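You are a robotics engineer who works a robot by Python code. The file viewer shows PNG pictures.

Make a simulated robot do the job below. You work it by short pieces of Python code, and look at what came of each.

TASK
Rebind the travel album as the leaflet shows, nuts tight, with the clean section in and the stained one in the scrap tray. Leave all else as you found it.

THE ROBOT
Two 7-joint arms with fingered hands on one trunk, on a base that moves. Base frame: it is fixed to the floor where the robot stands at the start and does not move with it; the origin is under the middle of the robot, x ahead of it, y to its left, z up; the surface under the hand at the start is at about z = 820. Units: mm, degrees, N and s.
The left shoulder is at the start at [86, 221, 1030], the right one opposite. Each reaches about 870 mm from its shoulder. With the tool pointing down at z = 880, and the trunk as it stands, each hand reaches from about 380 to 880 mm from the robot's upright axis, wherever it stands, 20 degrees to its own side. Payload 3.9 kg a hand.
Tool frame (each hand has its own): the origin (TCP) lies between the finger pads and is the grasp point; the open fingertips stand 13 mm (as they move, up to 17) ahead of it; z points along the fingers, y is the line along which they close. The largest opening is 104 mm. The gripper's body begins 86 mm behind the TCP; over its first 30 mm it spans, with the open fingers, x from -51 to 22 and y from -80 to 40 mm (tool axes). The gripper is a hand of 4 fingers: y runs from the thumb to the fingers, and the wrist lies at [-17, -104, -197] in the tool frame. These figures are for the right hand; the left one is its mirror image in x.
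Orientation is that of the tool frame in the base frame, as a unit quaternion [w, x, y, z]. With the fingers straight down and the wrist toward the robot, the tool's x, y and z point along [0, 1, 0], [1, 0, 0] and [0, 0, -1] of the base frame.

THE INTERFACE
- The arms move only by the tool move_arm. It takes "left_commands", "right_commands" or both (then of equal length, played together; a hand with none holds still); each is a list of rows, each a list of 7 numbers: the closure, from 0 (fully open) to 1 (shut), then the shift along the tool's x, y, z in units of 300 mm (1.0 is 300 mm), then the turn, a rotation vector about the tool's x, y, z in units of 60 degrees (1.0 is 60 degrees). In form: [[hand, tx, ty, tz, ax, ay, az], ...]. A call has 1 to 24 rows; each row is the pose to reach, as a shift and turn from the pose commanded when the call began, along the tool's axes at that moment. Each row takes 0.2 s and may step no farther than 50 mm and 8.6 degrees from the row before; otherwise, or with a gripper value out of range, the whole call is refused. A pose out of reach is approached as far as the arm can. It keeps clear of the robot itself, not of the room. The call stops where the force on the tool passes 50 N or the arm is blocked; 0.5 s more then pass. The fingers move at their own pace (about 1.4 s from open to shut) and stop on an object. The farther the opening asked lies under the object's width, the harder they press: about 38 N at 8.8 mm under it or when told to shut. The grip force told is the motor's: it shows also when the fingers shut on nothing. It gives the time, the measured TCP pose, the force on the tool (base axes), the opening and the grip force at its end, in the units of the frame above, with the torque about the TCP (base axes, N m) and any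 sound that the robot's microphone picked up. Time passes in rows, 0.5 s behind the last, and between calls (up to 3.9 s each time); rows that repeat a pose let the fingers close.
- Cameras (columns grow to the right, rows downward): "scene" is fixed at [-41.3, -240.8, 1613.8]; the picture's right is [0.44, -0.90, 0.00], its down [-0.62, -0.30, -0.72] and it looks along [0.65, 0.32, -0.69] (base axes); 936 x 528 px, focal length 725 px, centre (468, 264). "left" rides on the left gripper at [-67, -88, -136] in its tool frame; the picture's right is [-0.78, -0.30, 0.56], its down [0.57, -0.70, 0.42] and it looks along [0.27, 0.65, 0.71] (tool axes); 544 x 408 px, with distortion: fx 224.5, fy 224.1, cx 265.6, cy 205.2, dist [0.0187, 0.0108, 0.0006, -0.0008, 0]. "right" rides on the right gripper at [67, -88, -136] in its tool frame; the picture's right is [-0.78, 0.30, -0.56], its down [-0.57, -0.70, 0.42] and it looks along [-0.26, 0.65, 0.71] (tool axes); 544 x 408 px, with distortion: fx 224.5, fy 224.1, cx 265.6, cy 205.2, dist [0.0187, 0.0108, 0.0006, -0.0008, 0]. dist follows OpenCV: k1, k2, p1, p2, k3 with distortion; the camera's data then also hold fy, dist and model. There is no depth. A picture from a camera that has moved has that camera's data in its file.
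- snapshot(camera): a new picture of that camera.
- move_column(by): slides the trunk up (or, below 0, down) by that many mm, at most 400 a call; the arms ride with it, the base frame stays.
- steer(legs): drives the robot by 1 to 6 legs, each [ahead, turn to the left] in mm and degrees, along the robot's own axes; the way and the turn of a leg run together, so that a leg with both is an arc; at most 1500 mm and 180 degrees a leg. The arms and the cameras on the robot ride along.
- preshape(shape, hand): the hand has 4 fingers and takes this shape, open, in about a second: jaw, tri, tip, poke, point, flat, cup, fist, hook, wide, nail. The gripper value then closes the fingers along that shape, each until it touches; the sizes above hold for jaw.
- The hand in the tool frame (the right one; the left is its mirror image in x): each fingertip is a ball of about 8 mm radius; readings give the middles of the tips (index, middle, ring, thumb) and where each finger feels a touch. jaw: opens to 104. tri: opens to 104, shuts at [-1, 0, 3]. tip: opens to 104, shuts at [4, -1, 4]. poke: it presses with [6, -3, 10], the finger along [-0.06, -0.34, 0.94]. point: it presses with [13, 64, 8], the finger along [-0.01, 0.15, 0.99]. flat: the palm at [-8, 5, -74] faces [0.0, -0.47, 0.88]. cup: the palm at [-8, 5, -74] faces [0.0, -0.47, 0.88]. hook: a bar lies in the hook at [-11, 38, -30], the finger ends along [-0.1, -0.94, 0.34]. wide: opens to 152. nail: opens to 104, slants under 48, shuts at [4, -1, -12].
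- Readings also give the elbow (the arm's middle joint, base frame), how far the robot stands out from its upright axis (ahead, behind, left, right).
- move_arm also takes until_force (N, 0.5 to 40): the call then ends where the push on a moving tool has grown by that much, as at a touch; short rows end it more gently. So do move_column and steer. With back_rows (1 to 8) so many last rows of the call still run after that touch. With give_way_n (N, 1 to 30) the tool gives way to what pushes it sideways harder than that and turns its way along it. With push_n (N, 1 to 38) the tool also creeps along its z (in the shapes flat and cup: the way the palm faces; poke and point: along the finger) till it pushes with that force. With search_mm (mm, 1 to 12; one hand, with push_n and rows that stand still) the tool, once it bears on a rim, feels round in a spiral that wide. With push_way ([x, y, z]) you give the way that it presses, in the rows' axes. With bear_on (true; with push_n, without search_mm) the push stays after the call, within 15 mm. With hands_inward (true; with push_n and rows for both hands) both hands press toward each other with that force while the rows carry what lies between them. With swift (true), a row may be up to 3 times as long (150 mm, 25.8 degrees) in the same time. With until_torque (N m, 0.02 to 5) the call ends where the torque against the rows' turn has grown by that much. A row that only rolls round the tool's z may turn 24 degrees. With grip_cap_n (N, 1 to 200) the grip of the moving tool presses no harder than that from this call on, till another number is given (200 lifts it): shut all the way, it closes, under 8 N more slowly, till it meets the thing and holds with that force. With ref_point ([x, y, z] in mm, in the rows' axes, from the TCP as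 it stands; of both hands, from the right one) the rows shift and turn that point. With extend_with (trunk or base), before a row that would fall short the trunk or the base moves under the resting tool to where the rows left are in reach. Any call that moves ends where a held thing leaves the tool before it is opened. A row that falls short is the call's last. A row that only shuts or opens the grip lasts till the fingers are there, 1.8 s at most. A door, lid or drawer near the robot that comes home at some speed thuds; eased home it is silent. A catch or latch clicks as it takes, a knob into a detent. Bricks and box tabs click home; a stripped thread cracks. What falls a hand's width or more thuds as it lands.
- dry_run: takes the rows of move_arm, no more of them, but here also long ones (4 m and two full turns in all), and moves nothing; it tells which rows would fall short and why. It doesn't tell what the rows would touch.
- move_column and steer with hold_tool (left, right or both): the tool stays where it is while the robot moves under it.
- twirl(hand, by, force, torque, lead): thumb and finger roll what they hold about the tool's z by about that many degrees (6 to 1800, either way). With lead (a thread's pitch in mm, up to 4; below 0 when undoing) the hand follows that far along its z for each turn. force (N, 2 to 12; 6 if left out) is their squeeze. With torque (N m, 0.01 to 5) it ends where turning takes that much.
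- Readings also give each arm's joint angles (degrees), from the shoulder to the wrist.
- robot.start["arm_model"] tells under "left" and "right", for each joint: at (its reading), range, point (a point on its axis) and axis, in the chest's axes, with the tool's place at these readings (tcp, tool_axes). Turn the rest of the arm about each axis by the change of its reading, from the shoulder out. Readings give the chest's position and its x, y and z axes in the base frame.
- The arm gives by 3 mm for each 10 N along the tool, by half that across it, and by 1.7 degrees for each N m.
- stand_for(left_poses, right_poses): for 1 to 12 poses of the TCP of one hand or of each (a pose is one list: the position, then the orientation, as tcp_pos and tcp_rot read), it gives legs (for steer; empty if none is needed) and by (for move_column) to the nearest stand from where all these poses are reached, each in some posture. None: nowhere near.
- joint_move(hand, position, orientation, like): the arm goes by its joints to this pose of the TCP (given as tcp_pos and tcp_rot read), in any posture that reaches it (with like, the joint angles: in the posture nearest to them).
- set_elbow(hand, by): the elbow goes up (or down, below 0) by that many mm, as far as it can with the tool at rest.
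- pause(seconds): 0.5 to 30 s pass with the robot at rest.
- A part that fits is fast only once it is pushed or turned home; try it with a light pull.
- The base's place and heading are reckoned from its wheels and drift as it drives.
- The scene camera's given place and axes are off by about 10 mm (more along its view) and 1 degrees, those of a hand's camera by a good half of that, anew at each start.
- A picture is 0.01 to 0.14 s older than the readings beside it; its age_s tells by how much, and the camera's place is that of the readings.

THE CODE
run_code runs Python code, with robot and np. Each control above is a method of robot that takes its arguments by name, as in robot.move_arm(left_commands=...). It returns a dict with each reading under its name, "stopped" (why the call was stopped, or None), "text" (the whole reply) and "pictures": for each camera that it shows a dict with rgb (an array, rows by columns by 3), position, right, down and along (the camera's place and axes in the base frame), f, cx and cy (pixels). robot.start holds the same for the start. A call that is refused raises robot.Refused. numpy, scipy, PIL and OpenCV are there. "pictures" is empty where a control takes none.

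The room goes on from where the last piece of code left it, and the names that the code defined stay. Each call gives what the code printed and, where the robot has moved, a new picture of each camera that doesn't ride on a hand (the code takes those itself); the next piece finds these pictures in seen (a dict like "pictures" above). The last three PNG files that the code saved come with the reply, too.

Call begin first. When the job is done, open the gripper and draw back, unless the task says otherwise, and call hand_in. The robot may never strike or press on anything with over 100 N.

Request:
begin()

```text
The code runs in /workdir/runs/start0.
t: 0.0
left_tcp_pos: [544.3, 178.9, 1006.5]
left_tcp_rot: [-0.001, 0.707, 0.707, 0.0]
left_wrist_force: [0.0, -0.4, 0.3]
left_wrist_torque: [0.0, 0.02, -0.04]
left_grip_width: 103.8
left_grip_force: 0.0
left_shape: jaw
left_fingertips: [[-12.1, 59.2, 2.2], [10.9, 61.0, 3.7], [34.7, 59.6, 0.4], [0.0, -59.6, 0.6]]
left_joint angles: [52.3, 46.7, -16.0, 123.7, 51.6, -115.2, 51.3]
left_elbow: [308.4, 388.0, 944.8]
right_tcp_pos: [558.6, -290.2, 1047.1]
right_tcp_rot: [0.0, 0.707, 0.708, 0.0]
right_wrist_force: [0.1, -0.1, -0.1]
right_wrist_torque: [-0.02, -0.01, 0.01]
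right_grip_width: 103.8
right_grip_force: 0.1
right_shape: jaw
right_fingertips: [[12.1, 58.9, 2.9], [-10.7, 59.7, 3.7], [-34.6, 59.1, 0.4], [0.1, -60.3, 1.3]]
right_joint angles: [50.0, 52.7, -1.8, 114.6, 56.0, -115.1, 35.0]
right_elbow: [282.8, -417.1, 957.9]
trunk travel left (down, up): [-475.0, 465.0]
robot x, y, heading: [2.4, 0.6, 0.2]
stands out: [635.0, 235.0, 467.0, 499.0]
chest position: [0.9, -0.5, 1021.3]
chest axes: [[1.0, 0.0, -0.0002], [0.0, 1.0, 0.0], [0.0002, 0.0, 1.0]]
at 0 s; pictures: scene
```

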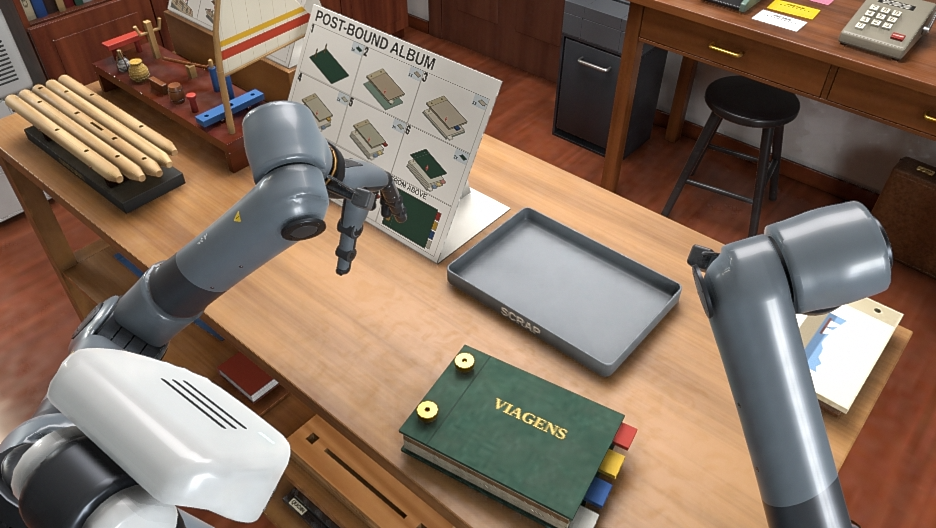

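```python
import numpy as np, cv2, json
from PIL import Image
print(robot.start.keys())
print(robot.start['arm_model'])
def save(p,name,scale=1):
    im=Image.fromarray(p['rgb'] if isinstance(p,dict) else p)
    if scale!=1: im=im.resize((int(im.width*scale),int(im.height*scale)),Image.LANCZOS)
    im.save(name)
for c in ['left','right']:
    r=robot.snapshot(camera=c)
    p=r['pictures'][c]
    print({k:v for k,v in p.items() if k!='rgb'})
    save(p,c+'.png',2)
s=robot.start['pictures']['scene']
print({k:v for k,v in s.items() if k!='rgb'})
save(s['rgb'][0:280,270:530],'leaf.png',4)
```

```text
dict_keys(['stopped', 'text', 't', 'left_tcp_pos', 'left_tcp_rot', 'left_wrist_force', 'left_wrist_torque', 'left_grip_width', 'left_grip_force', 'left_shape', 'left_fingertips', 'left_joint angles', 'left_elbow', 'right_tcp_pos', 'right_tcp_rot', 'right_wrist_force', 'right_wrist_torque', 'right_grip_width', 'right_grip_force', 'right_shape', 'right_fingertips', 'right_joint angles', 'right_elbow', 'trunk travel left (down, up)', 'robot x, y, heading', 'stands out', 'chest position', 'chest axes', 'pictures', 'arm_model'])
{'left': {'at': [52.33, 46.74, -16.04, 123.71, 51.61, -115.17, 51.28], 'range': [[-66.0, 170.0], [-23.0, 147.0], [-147.0, 147.0], [2.0, 144.0], [-164.0, 164.0], [-115.0, 115.0], [-172.0, 172.0]], 'point': [[69.8, 153.6, 0.1], [86.1, 220.7, 7.7], [145.8, 275.2, -23.7], [305.9, 389.6, -79.8], [355.9, 321.0, -5.1], [439.7, 195.9, 181.5], [472.8, 195.9, 137.6]], 'axis': [[0.0001, -0.9553, -0.2955], [0.611, -0.2339, 0.7563], [-0.6886, -0.6283, 0.3621], [0.2065, -0.6485, -0.7326], [-0.1961, 0.7062, -0.6804], [-0.6231, -0.6255, -0.4696], [-0.6019, 0.0, 0.7986]], 'slides': [False, False, False, False, False, False, False], 'tcp': [544.1, 179.1, -15.0], 'tool_axes':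 [[0.0, 1.0, 0.0], [1.0, 0.0, 0.0001], [0.0001, 0.0, -1.0]]}, 'right': {'at': [50.02, 52.71, -1.76, 114.63, 56.0, -115.13, 35.04], 'range': [[-66.0, 170.0], [-23.0, 147.0], [-147.0, 147.0], [2.0, 144.0], [-164.0, 164.0], [-115.0, 115.0], [-172.0, 172.0]], 'point': [[69.8, -153.5, 0.1], [85.6, -220.9, 7.1], [139.7, -282.4, -21.3], [285.5, -418.7, -66.4], [347.1, -378.1, 19.2], [453.3, -308.0, 222.5], [486.4, -308.0, 178.6]], 'axis': [[-0.0001, -0.9553, 0.2955], [-0.6424, -0.2265, -0.7322], [0.6237, -0.7096, -0.3277], [-0.4254, -0.6599, 0.6193], [0.3362, 0.5201, 0.7852], [0.4587, -0.8186, 0.3459], [0.602, -0.0001, -0.7985]], 'slides': [False, False, False, False, False, False, False], 'tcp': [557.8, -291.2, 25.9], 'tool_axes': [[-0.0002, 1.0, -0.0002], [1.0, 0.0002, 0.0002], [0.0002, -0.0002, -1.0]]}}
{'position': array([ 456.1,  112.1, 1143.7]), 'right': array([-0.296 , -0.7763, -0.5565]), 'down': array([-0.702 ,  0.5719, -0.4244]), 'along': array([ 0.6477,  0.2651, -0.7143]), 'f': 224.5, 'cx': 265.6, 'cy': 205.2, 'fy': 224.1, 'dist': array([ 0.0187,  0.0108,  0.0006, -0.0008,  0.    ]), 'model': 'radial', 'age_s': 0.032}
{'position': array([ 470.3, -225.2, 1184.4]), 'right': array([ 0.2966, -0.775 ,  0.5581]), 'down': array([-0.7001, -0.5739, -0.4248]), 'along': array([ 0.6495, -0.2648, -0.7128]), 'f': 224.5, 'cx': 265.6, 'cy': 205.2, 'fy': 224.1, 'dist': array([ 0.0187,  0.0108,  0.0006, -0.0008,  0.    ]), 'model': 'radial', 'age_s': 0.054}
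{'position': array([ -41.3, -240.8, 1613.8]), 'right': array([ 0.4417, -0.8971,  0.    ]), 'down': array([-0.6181, -0.3043, -0.7248]), 'along': array([ 0.6503,  0.3202, -0.6889]), 'f': 725.3, 'cx': 468.0, 'cy': 264.0, 'age_s': 0.088}
at 0 s; pictures: left.png, right.png, leaf.png
```

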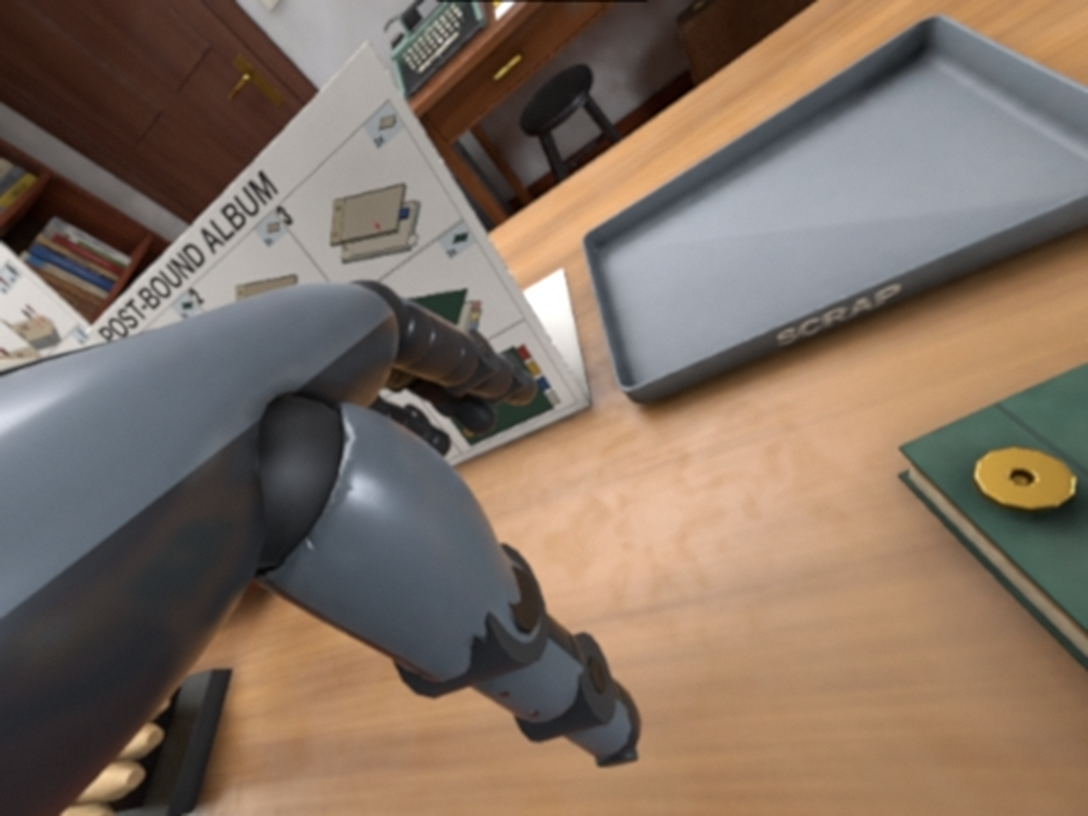

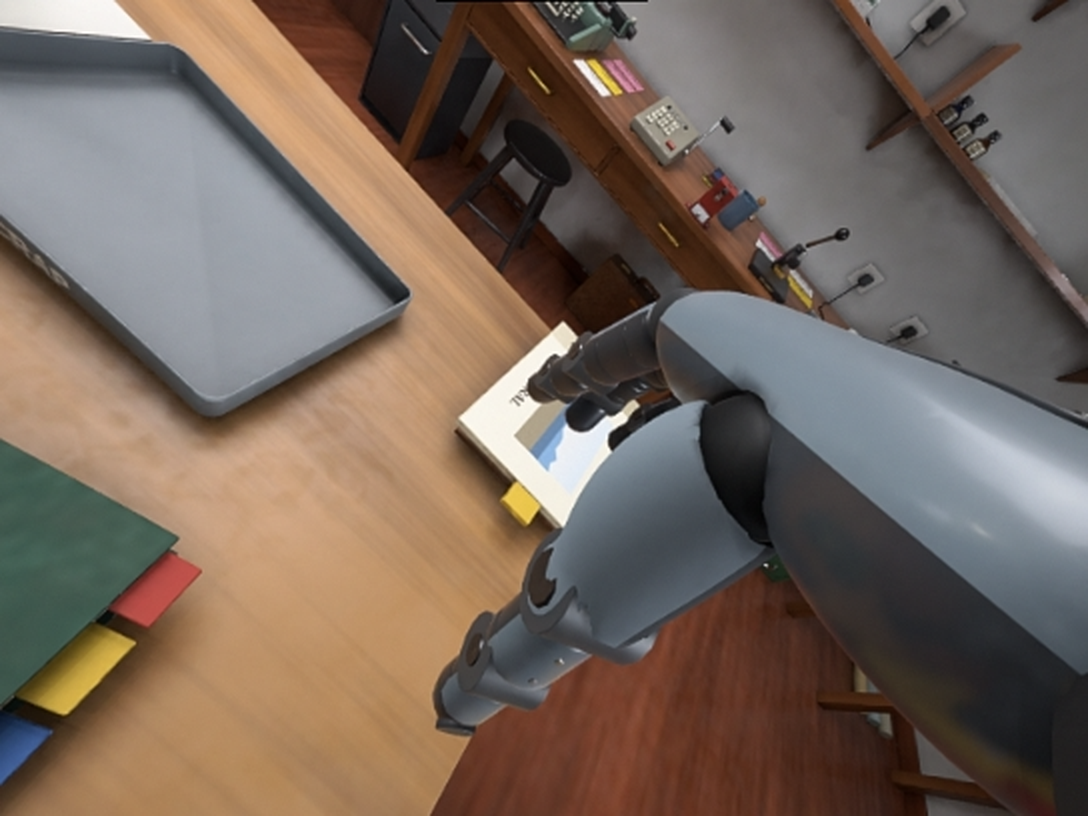

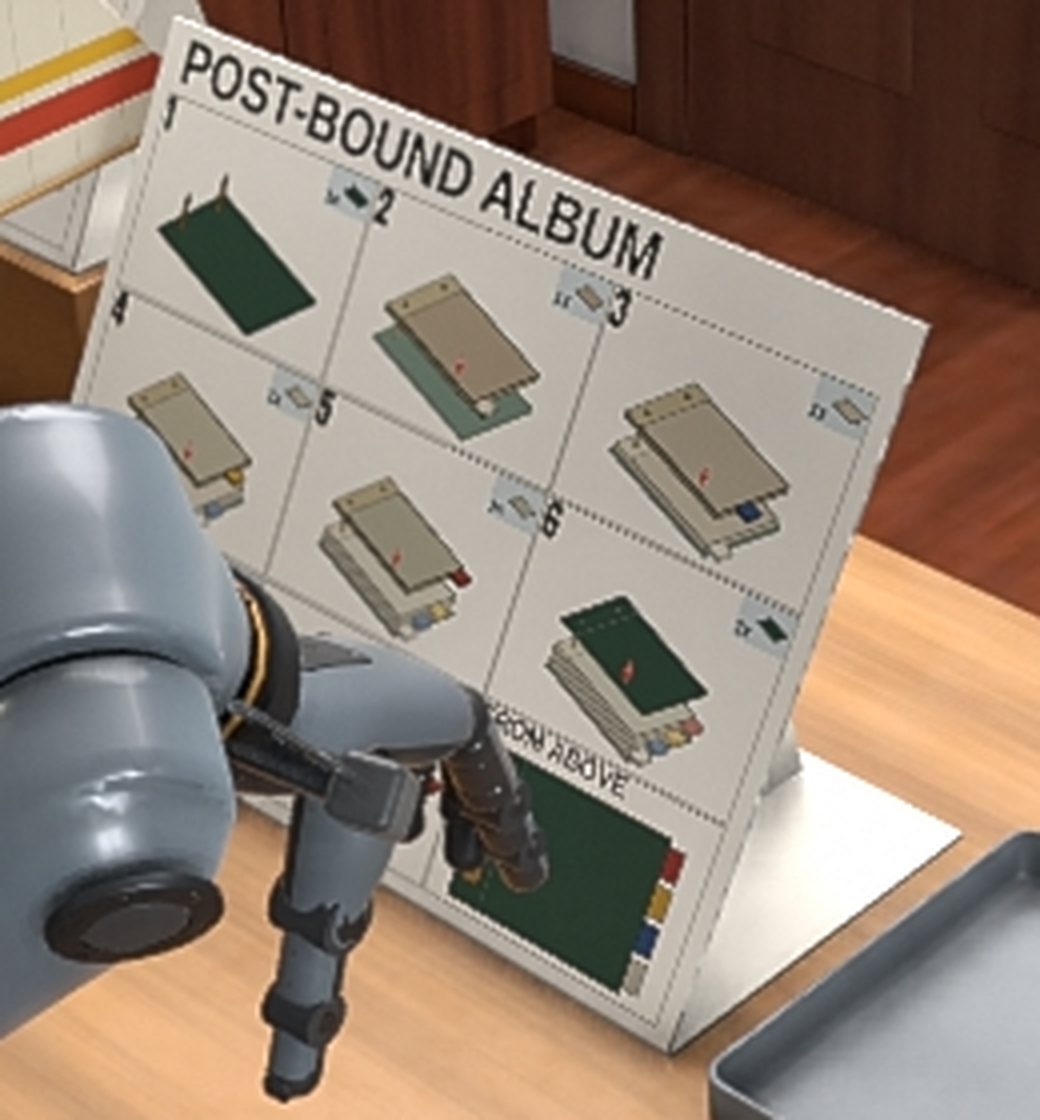

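```python
from scipy.spatial.transform import Rotation as Rot
import time
def q2R(q): return Rot.from_quat([q[1],q[2],q[3],q[0]]).as_matrix()
def R2q(R):
    q=Rot.from_matrix(R).as_quat(); return [float(q[3]),float(q[0]),float(q[1]),float(q[2])]
def ray(p,u,v):
    if 'dist' in p:
        K=np.array([[p['f'],0,p['cx']],[0,p['fy'],p['cy']],[0,0,1]])
        x,y=cv2.undistortPoints(np.array([[[u,v]]],float),K,np.array(p['dist']))[0,0]
    else:
        x=(u-p['cx'])/p['f']; y=(v-p['cy'])/p['f']
    d=x*np.array(p['right'])+y*np.array(p['down'])+np.array(p['along'])
    return np.array(p['position']),d/np.linalg.norm(d)
def onz(p,u,v,z):
    o,d=ray(p,u,v); return o+d*(z-o[2])/d[2]
def proj(p,P):
    P=np.atleast_2d(np.array(P,float))-np.array(p['position'])
    c=np.stack([P@p['right'],P@p['down'],P@p['along']],1)
    x=c[:,0]/c[:,2]; y=c[:,1]/c[:,2]
    if 'dist' in p:
        k1,k2,p1,p2,k3=p['dist']; r2=x*x+y*y
        f=1+k1*r2+k2*r2*r2+k3*r2**3
        xd=x*f+2*p1*x*y+p2*(r2+2*x*x); yd=y*f+p1*(r2+2*y*y)+2*p2*x*y
        return np.stack([xd*p['f']+p['cx'],yd*p['fy']+p['cy']],1)
    return np.stack([x*p['f']+p['cx'],y*p['f']+p['cy']],1)
def tri(obs):
    A=np.zeros((3,3));b=np.zeros(3)
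    for p,u,v in obs:
        o,d=ray(p,u,v); M=np.eye(3)-np.outer(d,d); A+=M; b+=M@o
    X=np.linalg.solve(A,b)
    res=[np.linalg.norm(np.cross(X-ray(p,u,v)[0],ray(p,u,v)[1])) for p,u,v in obs]
    return X,np.round(res,1)
np.set_printoptions(precision=1,suppress=True)
S0=robot.start['pictures']['scene']
L0=robot.snapshot(camera='left')['pictures']['left']
R0=robot.snapshot(camera='right')['pictures']['right']
for n,(u,v,z) in dict(nut1=(464,360,865),nut2=(428,409,865),c1=(465,346,860),c2=(399,431,860),c3=(625,415,860),c4=(570,520,860),tray1=(528,208,845),tray2=(446,270,845),tray3=(609,372,845),tray4=(682,285,845),leaf=(438,262,820),leafb=(511,207,820),clean1=(903,313,830),clean2=(845,412,830),clean3=(868,297,830),tabc=(912,330,820),tabn=(838,470,820),tabf=(250,360,820),tabf2=(400,480,820)).items():
    print(n,onz(S0,u,v,z))
print(tri([(S0,464,360),(L0,1022/2,476/2)]))
print(tri([(S0,465,346),(L0,901/2,447/2)]))
print(tri([(S0,625,415),(R0,178/2,538/2)]))
print(tri([(S0,682,285),(R0,410/2,295/2)]))
save(S0['rgb'][320:528,370:670],'alb.png',4)
save(S0['rgb'][270:450,770:936],'cl.png',5)
```

```text
nut1 [498.8  31.  865. ]
nut2 [409.9  36.6 865. ]
c1 [524.5  42.3 860. ]
c2 [369.1  54.7 860. ]
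c3 [ 512.7 -184.6  860. ]
c4 [ 353.1 -171.7  860. ]
tray1 [850.9  86.5 845. ]
tray2 [657.7 140.8 845. ]
tray3 [ 580.2 -143.8  845. ]
tray4 [ 784.7 -190.2  845. ]
leaf [691.1 173.1 820. ]
leafb [869.5 124.6 820. ]
clean1 [ 886.5 -494.   830. ]
clean2 [ 664.7 -435.8  830. ]
clean3 [ 898.7 -445.4  830. ]
tabc [ 867.7 -510.7  820. ]
tabn [ 579.8 -439.4  820. ]
tabf [399.4 315.  820. ]
tabf2 [331.4  34.4 820. ]
(array([496.8,  23.6, 876.9]), array([6.7, 6.7]))
(array([533.9,  40.5, 857.2]), array([7.1, 7.1]))
(array([ 532.5, -179.9,  833.9]), array([2.7, 2.7]))
(array([ 891.4, -178.8,  753.2]), array([7.5, 7.5]))
at 0 s; pictures: alb.png, cl.png
```

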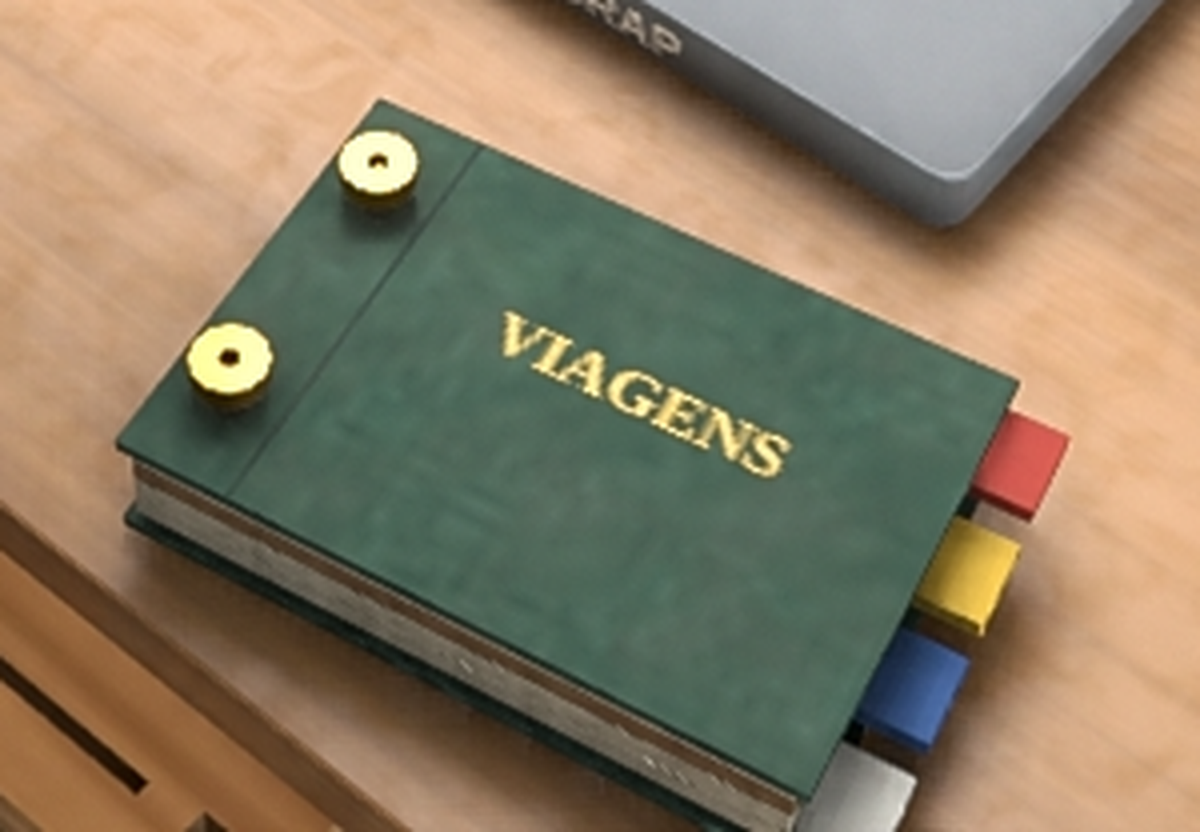

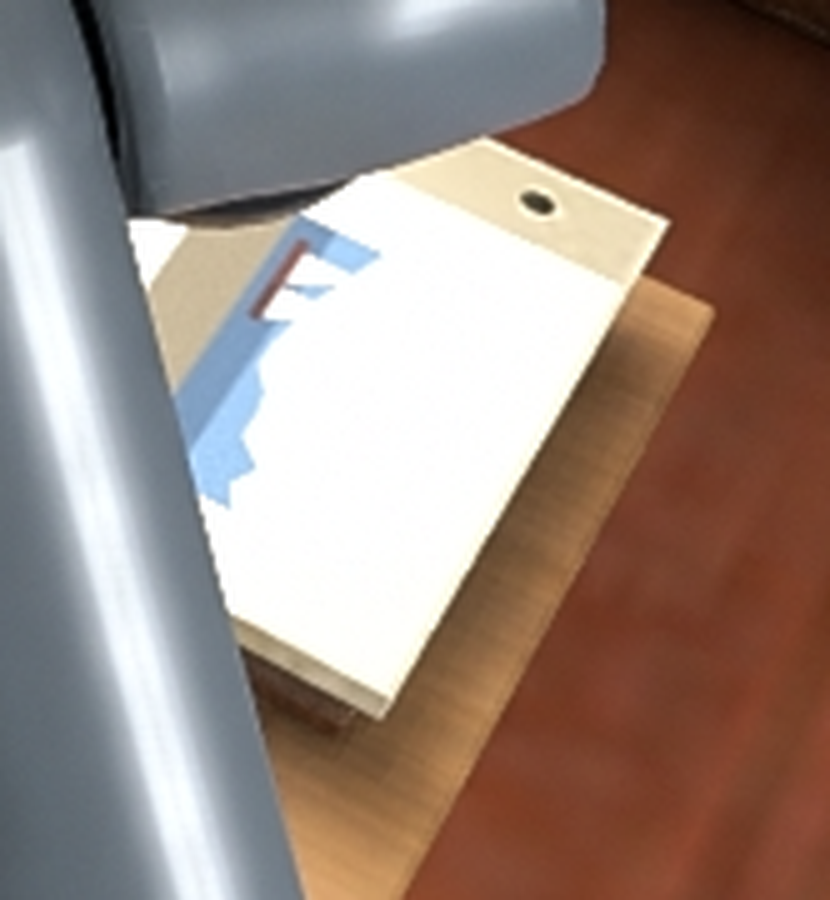

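```python
ST={'r':robot.start}
GR={'left':0.0,'right':0.0}
def upd(r):
    if 'left_tcp_pos' in r or 'right_tcp_pos' in r:
        d=dict(ST['r']); d.update(r); ST['r']=d
    return r
def pose(h):
    r=ST['r']; return np.array(r[h+'_tcp_pos'],float),q2R(r[h+'_tcp_rot'])
def brief(h=None,r=None):
    r=r or ST['r']
    for hh in ([h] if h else ['left','right']):
        print(hh,'pos',r[hh+'_tcp_pos'],'rot',r[hh+'_tcp_rot'],'F',r[hh+'_wrist_force'],'T',r[hh+'_wrist_torque'],'w',r[hh+'_grip_width'],'gf',r[hh+'_grip_force'],'J',r[hh+'_joint angles'])
    if r.get('stopped'): print('STOPPED:',r['stopped'])
def extra(r):
    ks=('t:','left_','right_','trunk travel','robot x','stands out','chest ')
    for l in r['text'].split('\n'):
        if not l.startswith(ks) or 'touch' in l or 'feel' in l: print('  >',l)
def mkrows(p0,R0,p1,R1,g,step=40,ang=7.5,minrows=1):
    d=R0.T@(np.array(p1,float)-p0); rv=Rot.from_matrix(R0.T@R1).as_rotvec(degrees=True)
    n=int(max(minrows,np.ceil(np.linalg.norm(d)/step),np.ceil(np.linalg.norm(rv)/ang)))
    return [[float(g)]+list(map(float,d*(i/n)/300))+list(map(float,rv*(i/n)/60)) for i in range(1,n+1)]
def goto(h,p1,R1=None,g=None,step=40,ang=7.5,quiet=False,hold=0,**kw):
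    if g is None: g=GR[h]
    GR[h]=g
    for it in range(8):
        p0,R0=pose(h)
        Rt=R0 if R1 is None else R1
        R1=Rt
        rows=mkrows(p0,R0,p1,Rt,g,step,ang)
        last=len(rows)+hold<=24
        rows=rows+[rows[-1]]*hold if last else rows[:min(24,len(rows)-1)]
        r=upd(robot.move_arm(**{h+'_commands':rows},**kw))
        if r['stopped'] or last: break
    if not quiet or r['stopped']: brief(h); extra(r)
    return r
def rel(h,d,g=None,step=40,quiet=False,hold=0,**kw):
    if g is None: g=GR[h]
    GR[h]=g
    p0,R0=pose(h)
    rows=mkrows(p0,R0,p0+np.array(d,float),R0,g,step)
    rows+= [rows[-1]]*hold
    r=upd(robot.move_arm(**{h+'_commands':rows},**kw))
    if not quiet or r['stopped']: brief(h); extra(r)
    return r
def dry(h,p1,R1=None):
    p0,R0=pose(h)
    rows=mkrows(p0,R0,p1,R0 if R1 is None else R1,GR[h],step=60,ang=12)
    r=robot.dry_run(**{h+'_commands':rows[:24]}); print(r['text']); return r
def snap(c,name=None,scale=2):
    r=robot.snapshot(camera=c); p=r['pictures'][c]
    if name: save(p,name,scale)
    if c in('left','right'): p['tcp']=pose(c)
    return p
RD=np.array([[0,1,0],[1,0,0],[0,0,-1]],float).T
def Rz(a): return Rot.from_euler('z',a,degrees=True).as_matrix()
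def Ry(a): return Rot.from_euler('y',a,degrees=True).as_matrix()
def Rx(a): return Rot.from_euler('x',a,degrees=True).as_matrix()
dry('left',[480,330,1120],RD)
r=goto('left',[480,330,1120],RD)
print(r['text'])
L1=snap('left','left.png')
```

```text
every row is in reach
left fingertips at the last pose, as now bent (base frame): [[539.0, 318.0, 1117.0], [540.0, 341.0, 1116.0], [540.0, 365.0, 1120.0], [420.0, 330.0, 1119.0]]
left pos [478.6, 331.1, 1120.9] rot [-0.001, 0.707, 0.707, -0.001] F [-0.3, 0.3, 0.4] T [0.0, 0.02, 0.04] w 103.8 gf 0.1 J [46.5, 90.6, 2.9, 117.8, 92.6, -100.9, 40.6]
  > left joints allow a turn about the tool's z of: [100.0, -40.0]
t: 1.6
left_tcp_pos: [478.6, 331.1, 1120.9]
left_tcp_rot: [-0.001, 0.707, 0.707, -0.001]
left_wrist_force: [-0.3, 0.3, 0.4]
left_wrist_torque: [0.0, 0.02, 0.04]
left_grip_width: 103.8
left_grip_force: 0.1
left_shape: jaw
left_fingertips: [[-12.1, 59.2, 2.2], [10.9, 61.0, 3.7], [34.7, 59.6, 0.4], [0.0, -59.6, 0.6]]
left_joint angles: [46.5, 90.6, 2.9, 117.8, 92.6, -100.9, 40.6]
left_elbow: [163.7, 494.4, 1077.1]
right_tcp_pos: [558.9, -290.4, 1046.9]
right_tcp_rot: [0.0, 0.707, 0.708, 0.0]
right_wrist_force: [-0.7, 0.2, 0.4]
right_wrist_torque: [0.02, -0.02, 0.0]
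right_grip_width: 103.8
right_grip_force: 0.1
right_shape: jaw
right_fingertips: [[12.1, 58.9, 2.9], [-10.7, 59.7, 3.7], [-35.7, 59.9, 0.0], [0.1, -60.3, 1.3]]
right_joint angles: [50.3, 52.3, -1.6, 114.4, 55.7, -115.5, 34.8]
right_elbow: [282.9, -415.6, 951.6]
left joints allow a turn about the tool's z of: [100.0, -40.0]
trunk travel left (down, up): [-475.0, 465.0]
robot x, y, heading: [2.4, 0.6, 0.2]
stands out: [636.0, 235.0, 567.0, 497.0]
chest position: [-1.0, 0.6, 1020.2]
chest axes: [[1.0, 0.0, -0.0004], [0.0, 1.0, 0.0002], [0.0004, -0.0002, 1.0]]
at 2 s; pictures: scene, left.png
```

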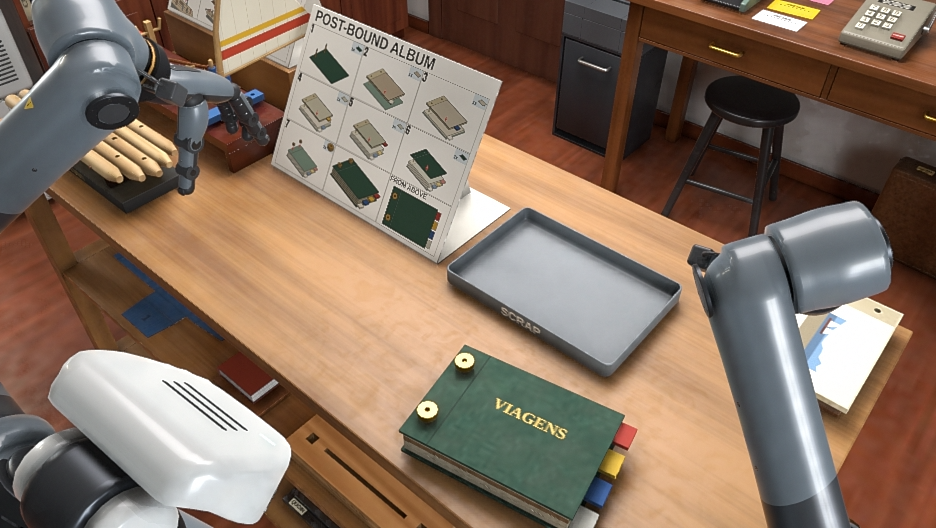

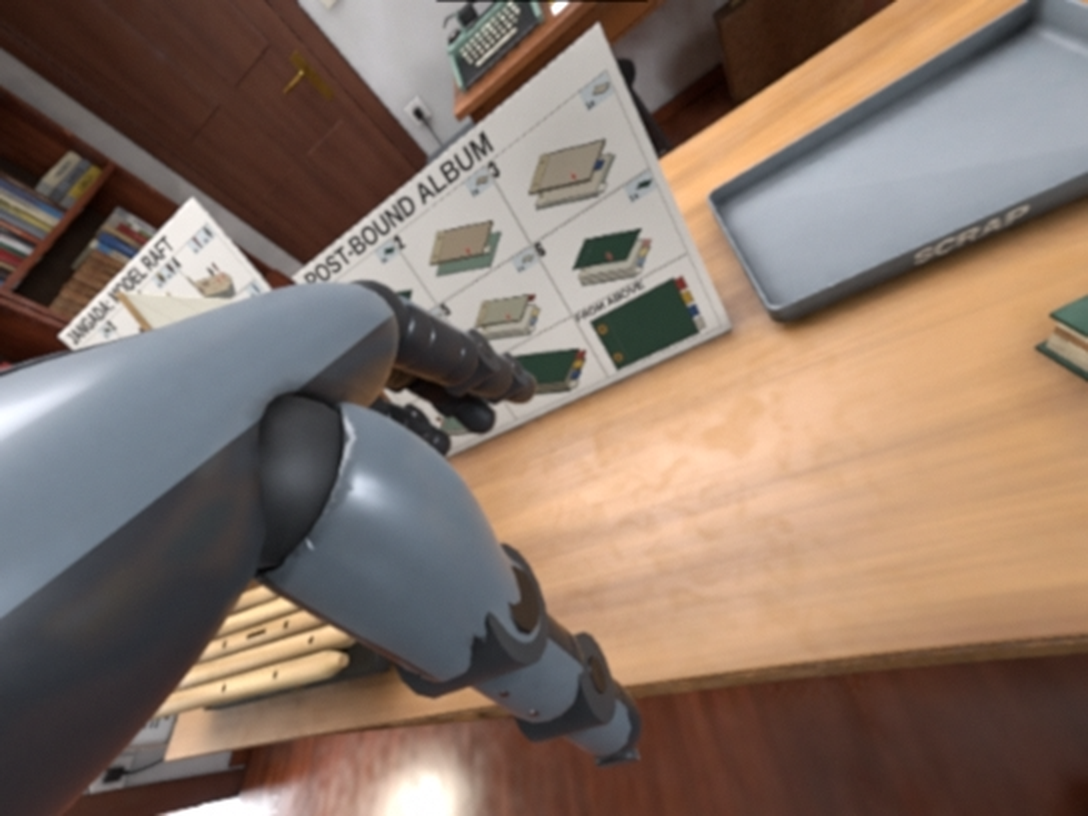

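```python
ims=[snap('scene')['rgb'].astype(float) for i in range(4)]
S1=snap('scene')
av=np.mean(ims,0).astype(np.uint8)
src=np.float32([[314,4],[502,81],[438,262],[271,165]])
H=cv2.getPerspectiveTransform(src,np.float32([[0,0],[1200,0],[1200,1200],[0,1200]]))
w=cv2.warpPerspective(av,H,(1200,1200),flags=cv2.INTER_CUBIC)
save(w,'leaf.png')
for n,(u,v) in dict(bl=(271,165),br=(438,262)).items(): print(onz(S1,u,v,820))
print(tri([(S1,502,81),(L1,598/2,23/2)]),tri([(S1,438,262),(L1,731/2,329/2)]),tri([(S1,314,4),(L1,293/2,275/2)]))
```

```text
[785.8 573.8 820. ]
[691.1 173.1 820. ]
(array([ 836.6,  137.2, 1086.8]), array([9.2, 9.2])) (array([705.5, 176.4, 815.2]), array([7.6, 7.6])) (array([ 883.2,  501.4, 1109.5]), array([8., 8.]))
at 2 s; pictures: leaf.png
```

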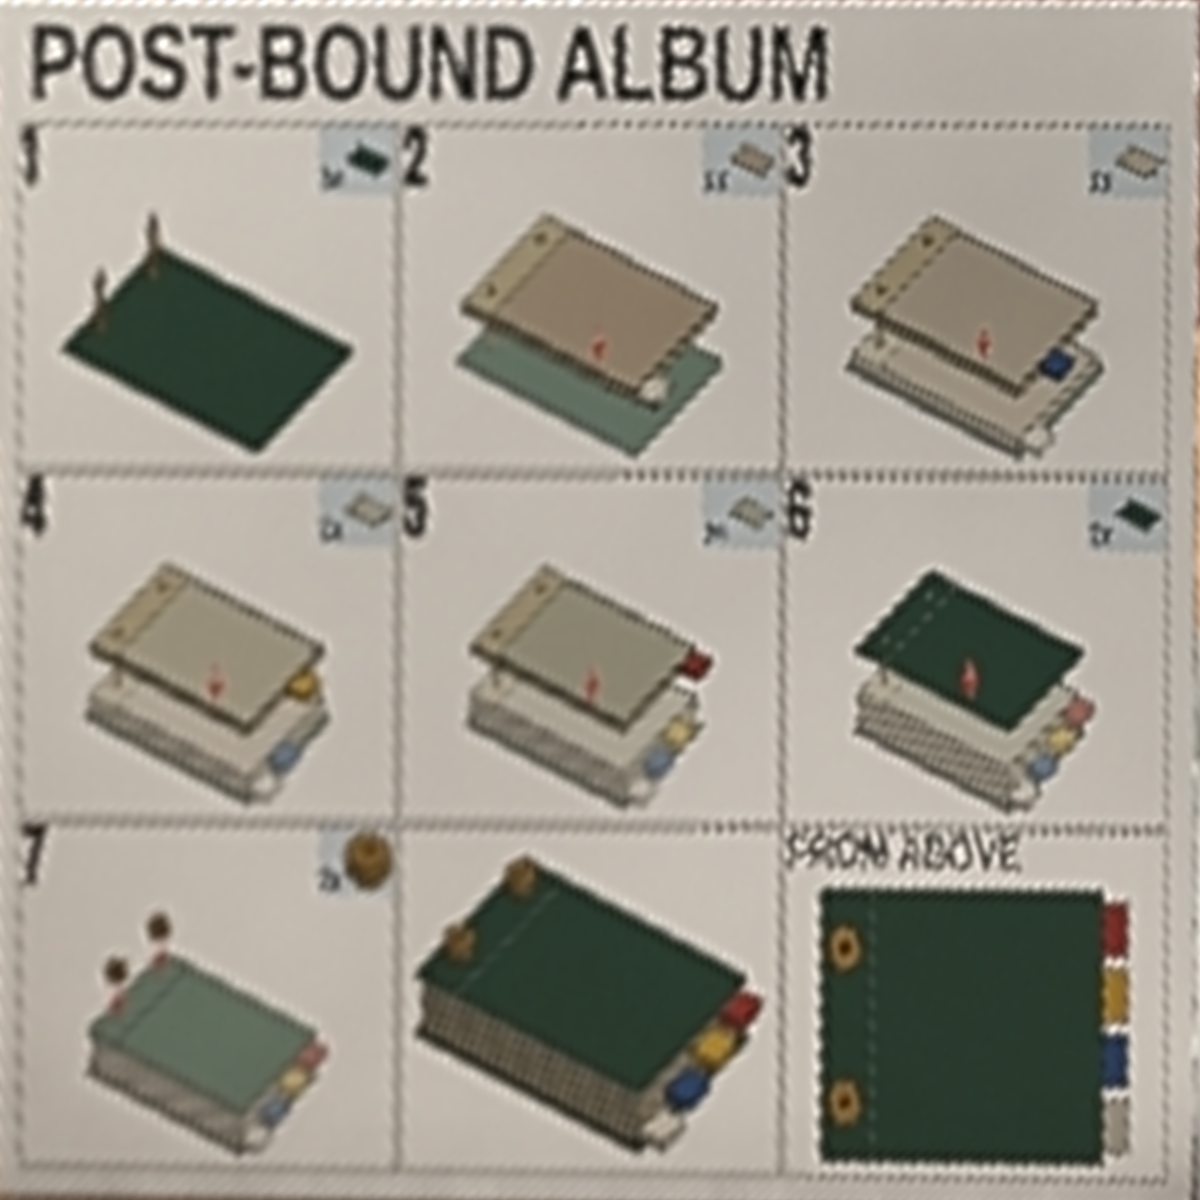

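```python
dry('right',[620,-470,1010],RD)
r=goto('right',[620,-470,1010],RD)
R1=snap('right','r1.png')
dry('right',[470,-330,980],Rz(60)@RD)
r=goto('right',[470,-330,980],Rz(60)@RD)
R2=snap('right','r2.png')
```

```text
every row is in reach
right fingertips at the last pose, as now bent (base frame): [[678.0, -459.0, 1008.0], [679.0, -482.0, 1007.0], [679.0, -506.0, 1011.0], [559.0, -471.0, 1010.0]]
right pos [618.4, -471.2, 1011.4] rot [0.0, 0.706, 0.708, 0.0] F [0.7, -0.1, -0.3] T [-0.01, -0.02, 0.01] w 103.7 gf 0.1 J [45.7, 69.9, -4.7, 87.3, 66.6, -92.0, 11.7]
  > right joints allow a turn about the tool's z of: [130.0, -70.0]
every row is in reach
right fingertips at the last pose, as now bent (base frame): [[490.0, -272.0, 977.0], [511.0, -283.0, 976.0], [531.0, -295.0, 980.0], [441.0, -381.0, 979.0]]
right pos [470.2, -329.0, 978.7] rot [0.002, 0.259, 0.966, 0.0] F [0.6, 0.9, -0.2] T [-0.02, -0.03, -0.02] w 103.7 gf 0.1 J [21.2, 70.5, 18.7, 115.3, 106.2, -98.7, -20.4]
  > right joints allow a turn about the tool's z of: [120.0, -70.0]
at 5 s; pictures: scene, r1.png, r2.png
```

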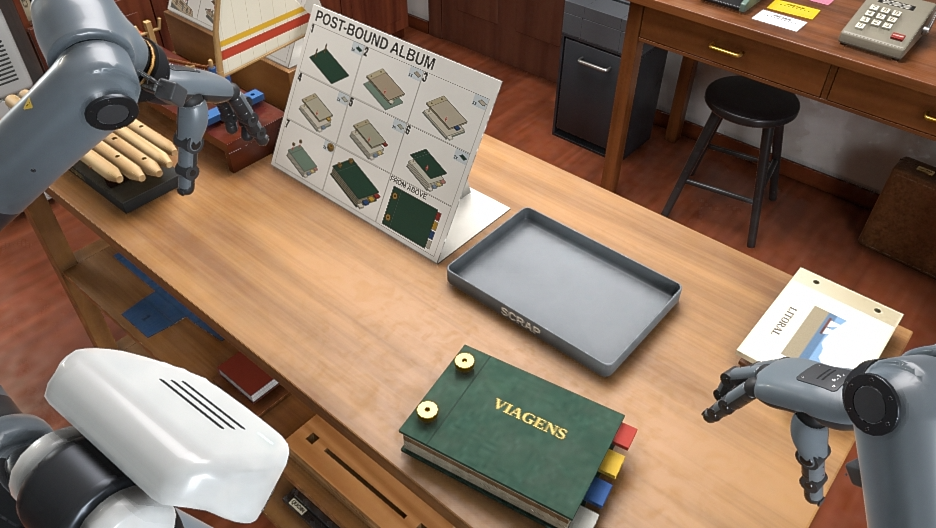

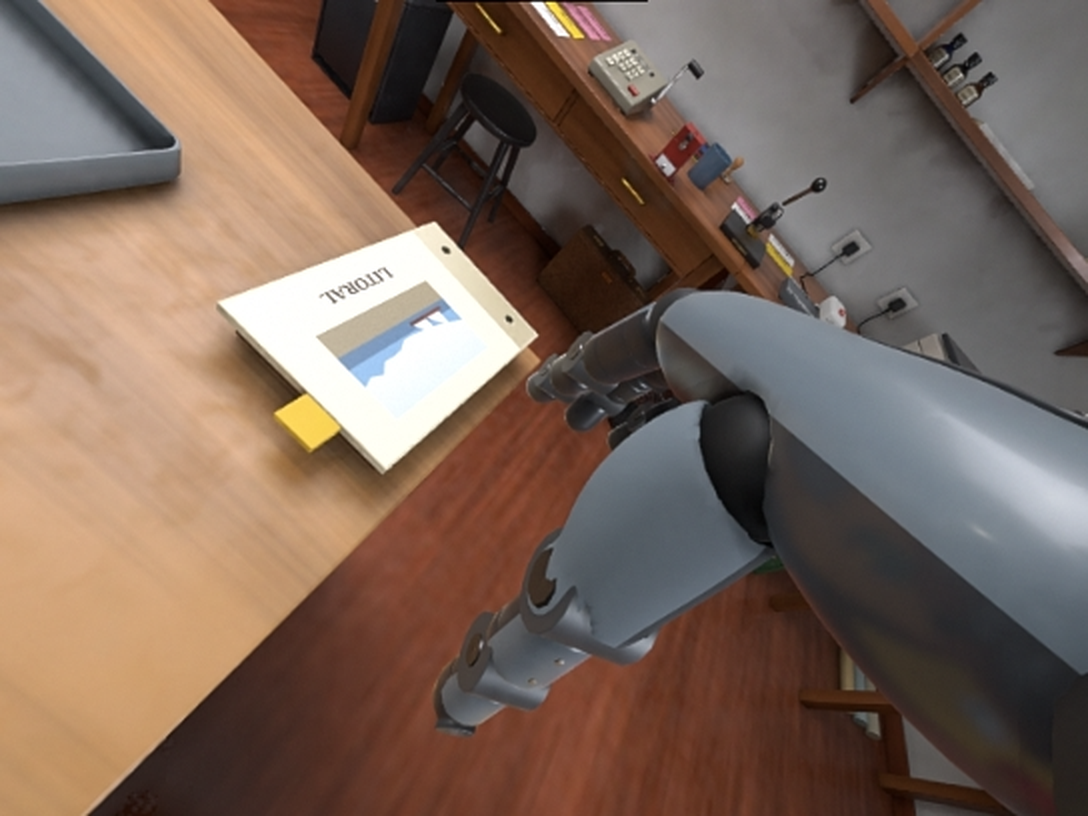

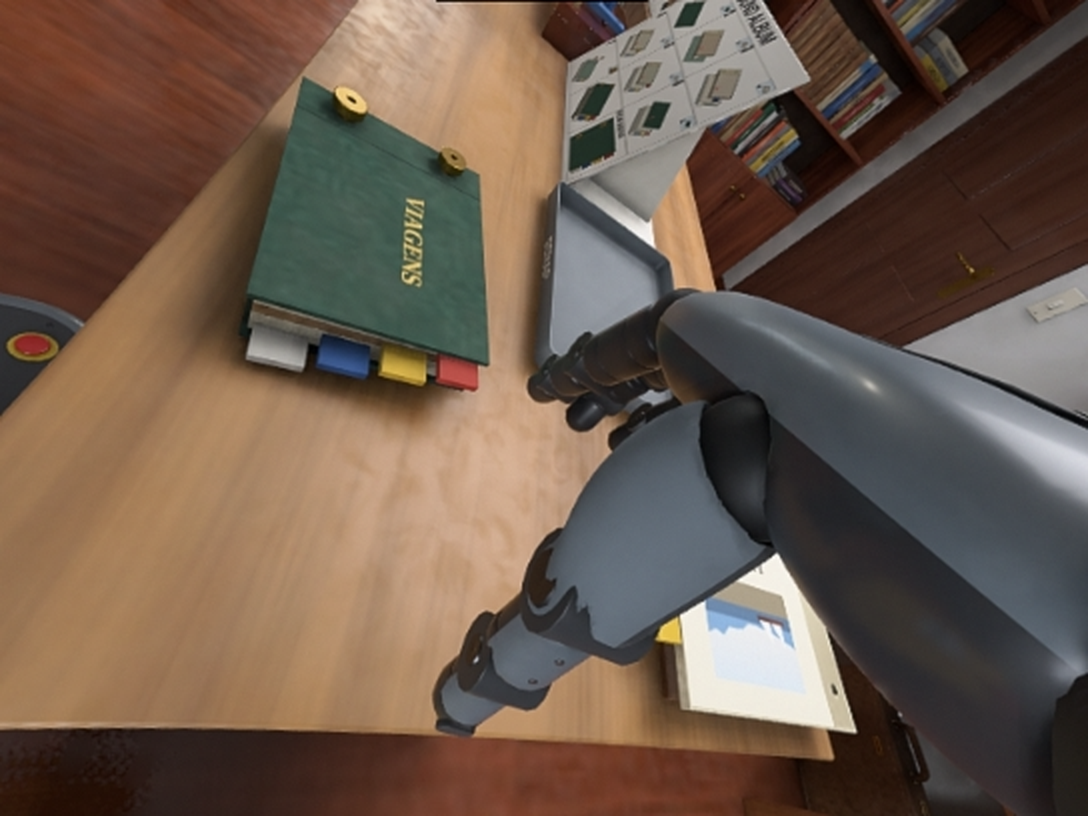

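```python
CAM={'right':(np.array([67,-88,-136.]),np.array([[-0.78,0.30,-0.56],[-0.57,-0.70,0.42],[-0.26,0.65,0.71]])),
     'left':(np.array([-67,-88,-136.]),np.array([[-0.78,-0.30,0.56],[0.57,-0.70,0.42],[0.27,0.65,0.71]]))}
def fakecam(h,p,R):
    o,A=CAM[h]
    return dict(position=np.array(p)+R@o,right=R@A[0],down=R@A[1],along=R@A[2],f=224.5,fy=224.1,cx=265.6,cy=205.2,dist=np.array([0.0187,0.0108,0.0006,-0.0008,0]))
def viewpose(h,target,R,dist,uv):
    c=fakecam(h,np.zeros(3),R); o,d=ray(c,*uv)
    return np.array(target)-d*dist-o
for Rr,uv,dist in [(Rz(60)@RD,(200,170),210),(Rz(75)@Ry(-25)@RD,(190,230),200),(Rz(60)@Ry(-35)@RD,(190,230),200)]:
    p=viewpose('right',[435,-185,845],Rr,dist,uv); print(p,fakecam('right',p,Rr)['position'], p+Rr@np.array([0,-60,1]))
    dry('right',p,Rr)
```

```text
[ 479.7 -264.2  870.1] [ 377.7 -306.9 1006.1] [ 449.7 -316.1  869.1]
every row is in reach
right fingertips at the last pose, as now bent (base frame): [[500.0, -207.0, 868.0], [520.0, -218.0, 867.0], [541.0, -230.0, 871.0], [450.0, -316.0, 870.0]]
[ 483.6 -217.9  883. ] [ 383.4 -333.1  969.1] [ 469.6 -270.   856.8]
every row is in reach
right fingertips at the last pose, as now bent (base frame): [[487.0, -162.0, 906.0], [510.0, -167.0, 906.0], [533.0, -175.0, 909.0], [470.0, -270.0, 858.0]]
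[ 470.3 -234.8  879.1] [ 337.2 -331.3  940.1] [ 446.  -276.9  843.9]
every row is in reach
right fingertips at the last pose, as now bent (base frame): [[486.0, -186.0, 912.0], [507.0, -196.0, 911.0], [526.0, -210.0, 914.0], [446.0, -277.0, 845.0]]
at 5 s; pictures: scene
```

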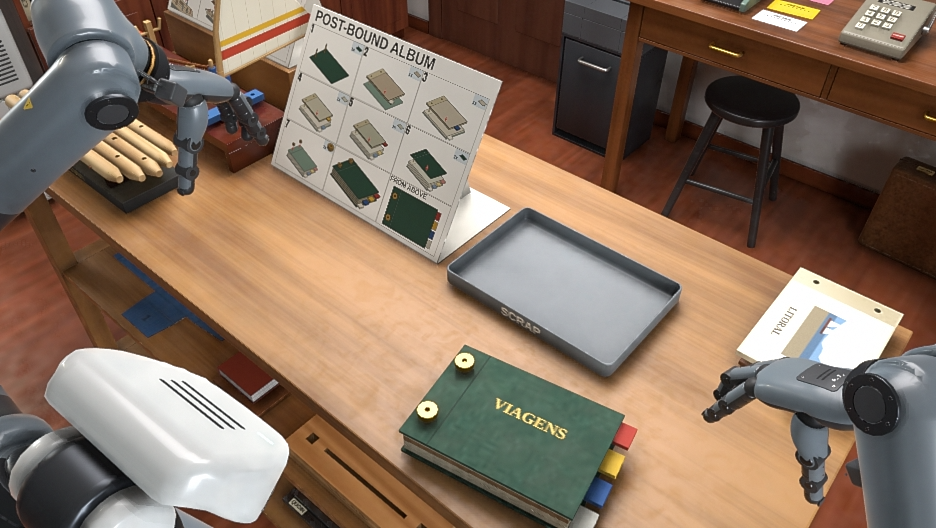

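```python
r=goto('right',[480,-264,895],Rz(60)@RD)
R3=snap('right','r3.png')
r=goto('right',[470,-235,900],Rz(70)@Ry(-35)@RD)
R4=snap('right','r4.png')
save(R4['rgb'][140:330,60:340],'r4z.png',4)
```

```text
right pos [480.2, -265.8, 894.7] rot [-0.001, 0.26, 0.965, -0.002] F [0.2, -0.3, 0.4] T [0.01, 0.01, -0.01] w 103.7 gf 0.1 J [16.7, 66.6, 7.4, 124.7, 96.1, -86.9, -16.8]
  > right joints allow a turn about the tool's z of: [170.0, -170.0]
right pos [471.5, -234.0, 901.8] rot [0.053, 0.166, 0.938, 0.299] F [0.4, -0.2, -0.2] T [0.03, -0.01, 0.0] w 103.7 gf 0.1 J [3.3, 44.8, 23.2, 123.4, 111.1, -79.0, -39.6]
  > right joints allow a turn about the tool's z of: [50.0, -150.0]
at 8 s; pictures: scene, r3.png, r4.png, r4z.png
```

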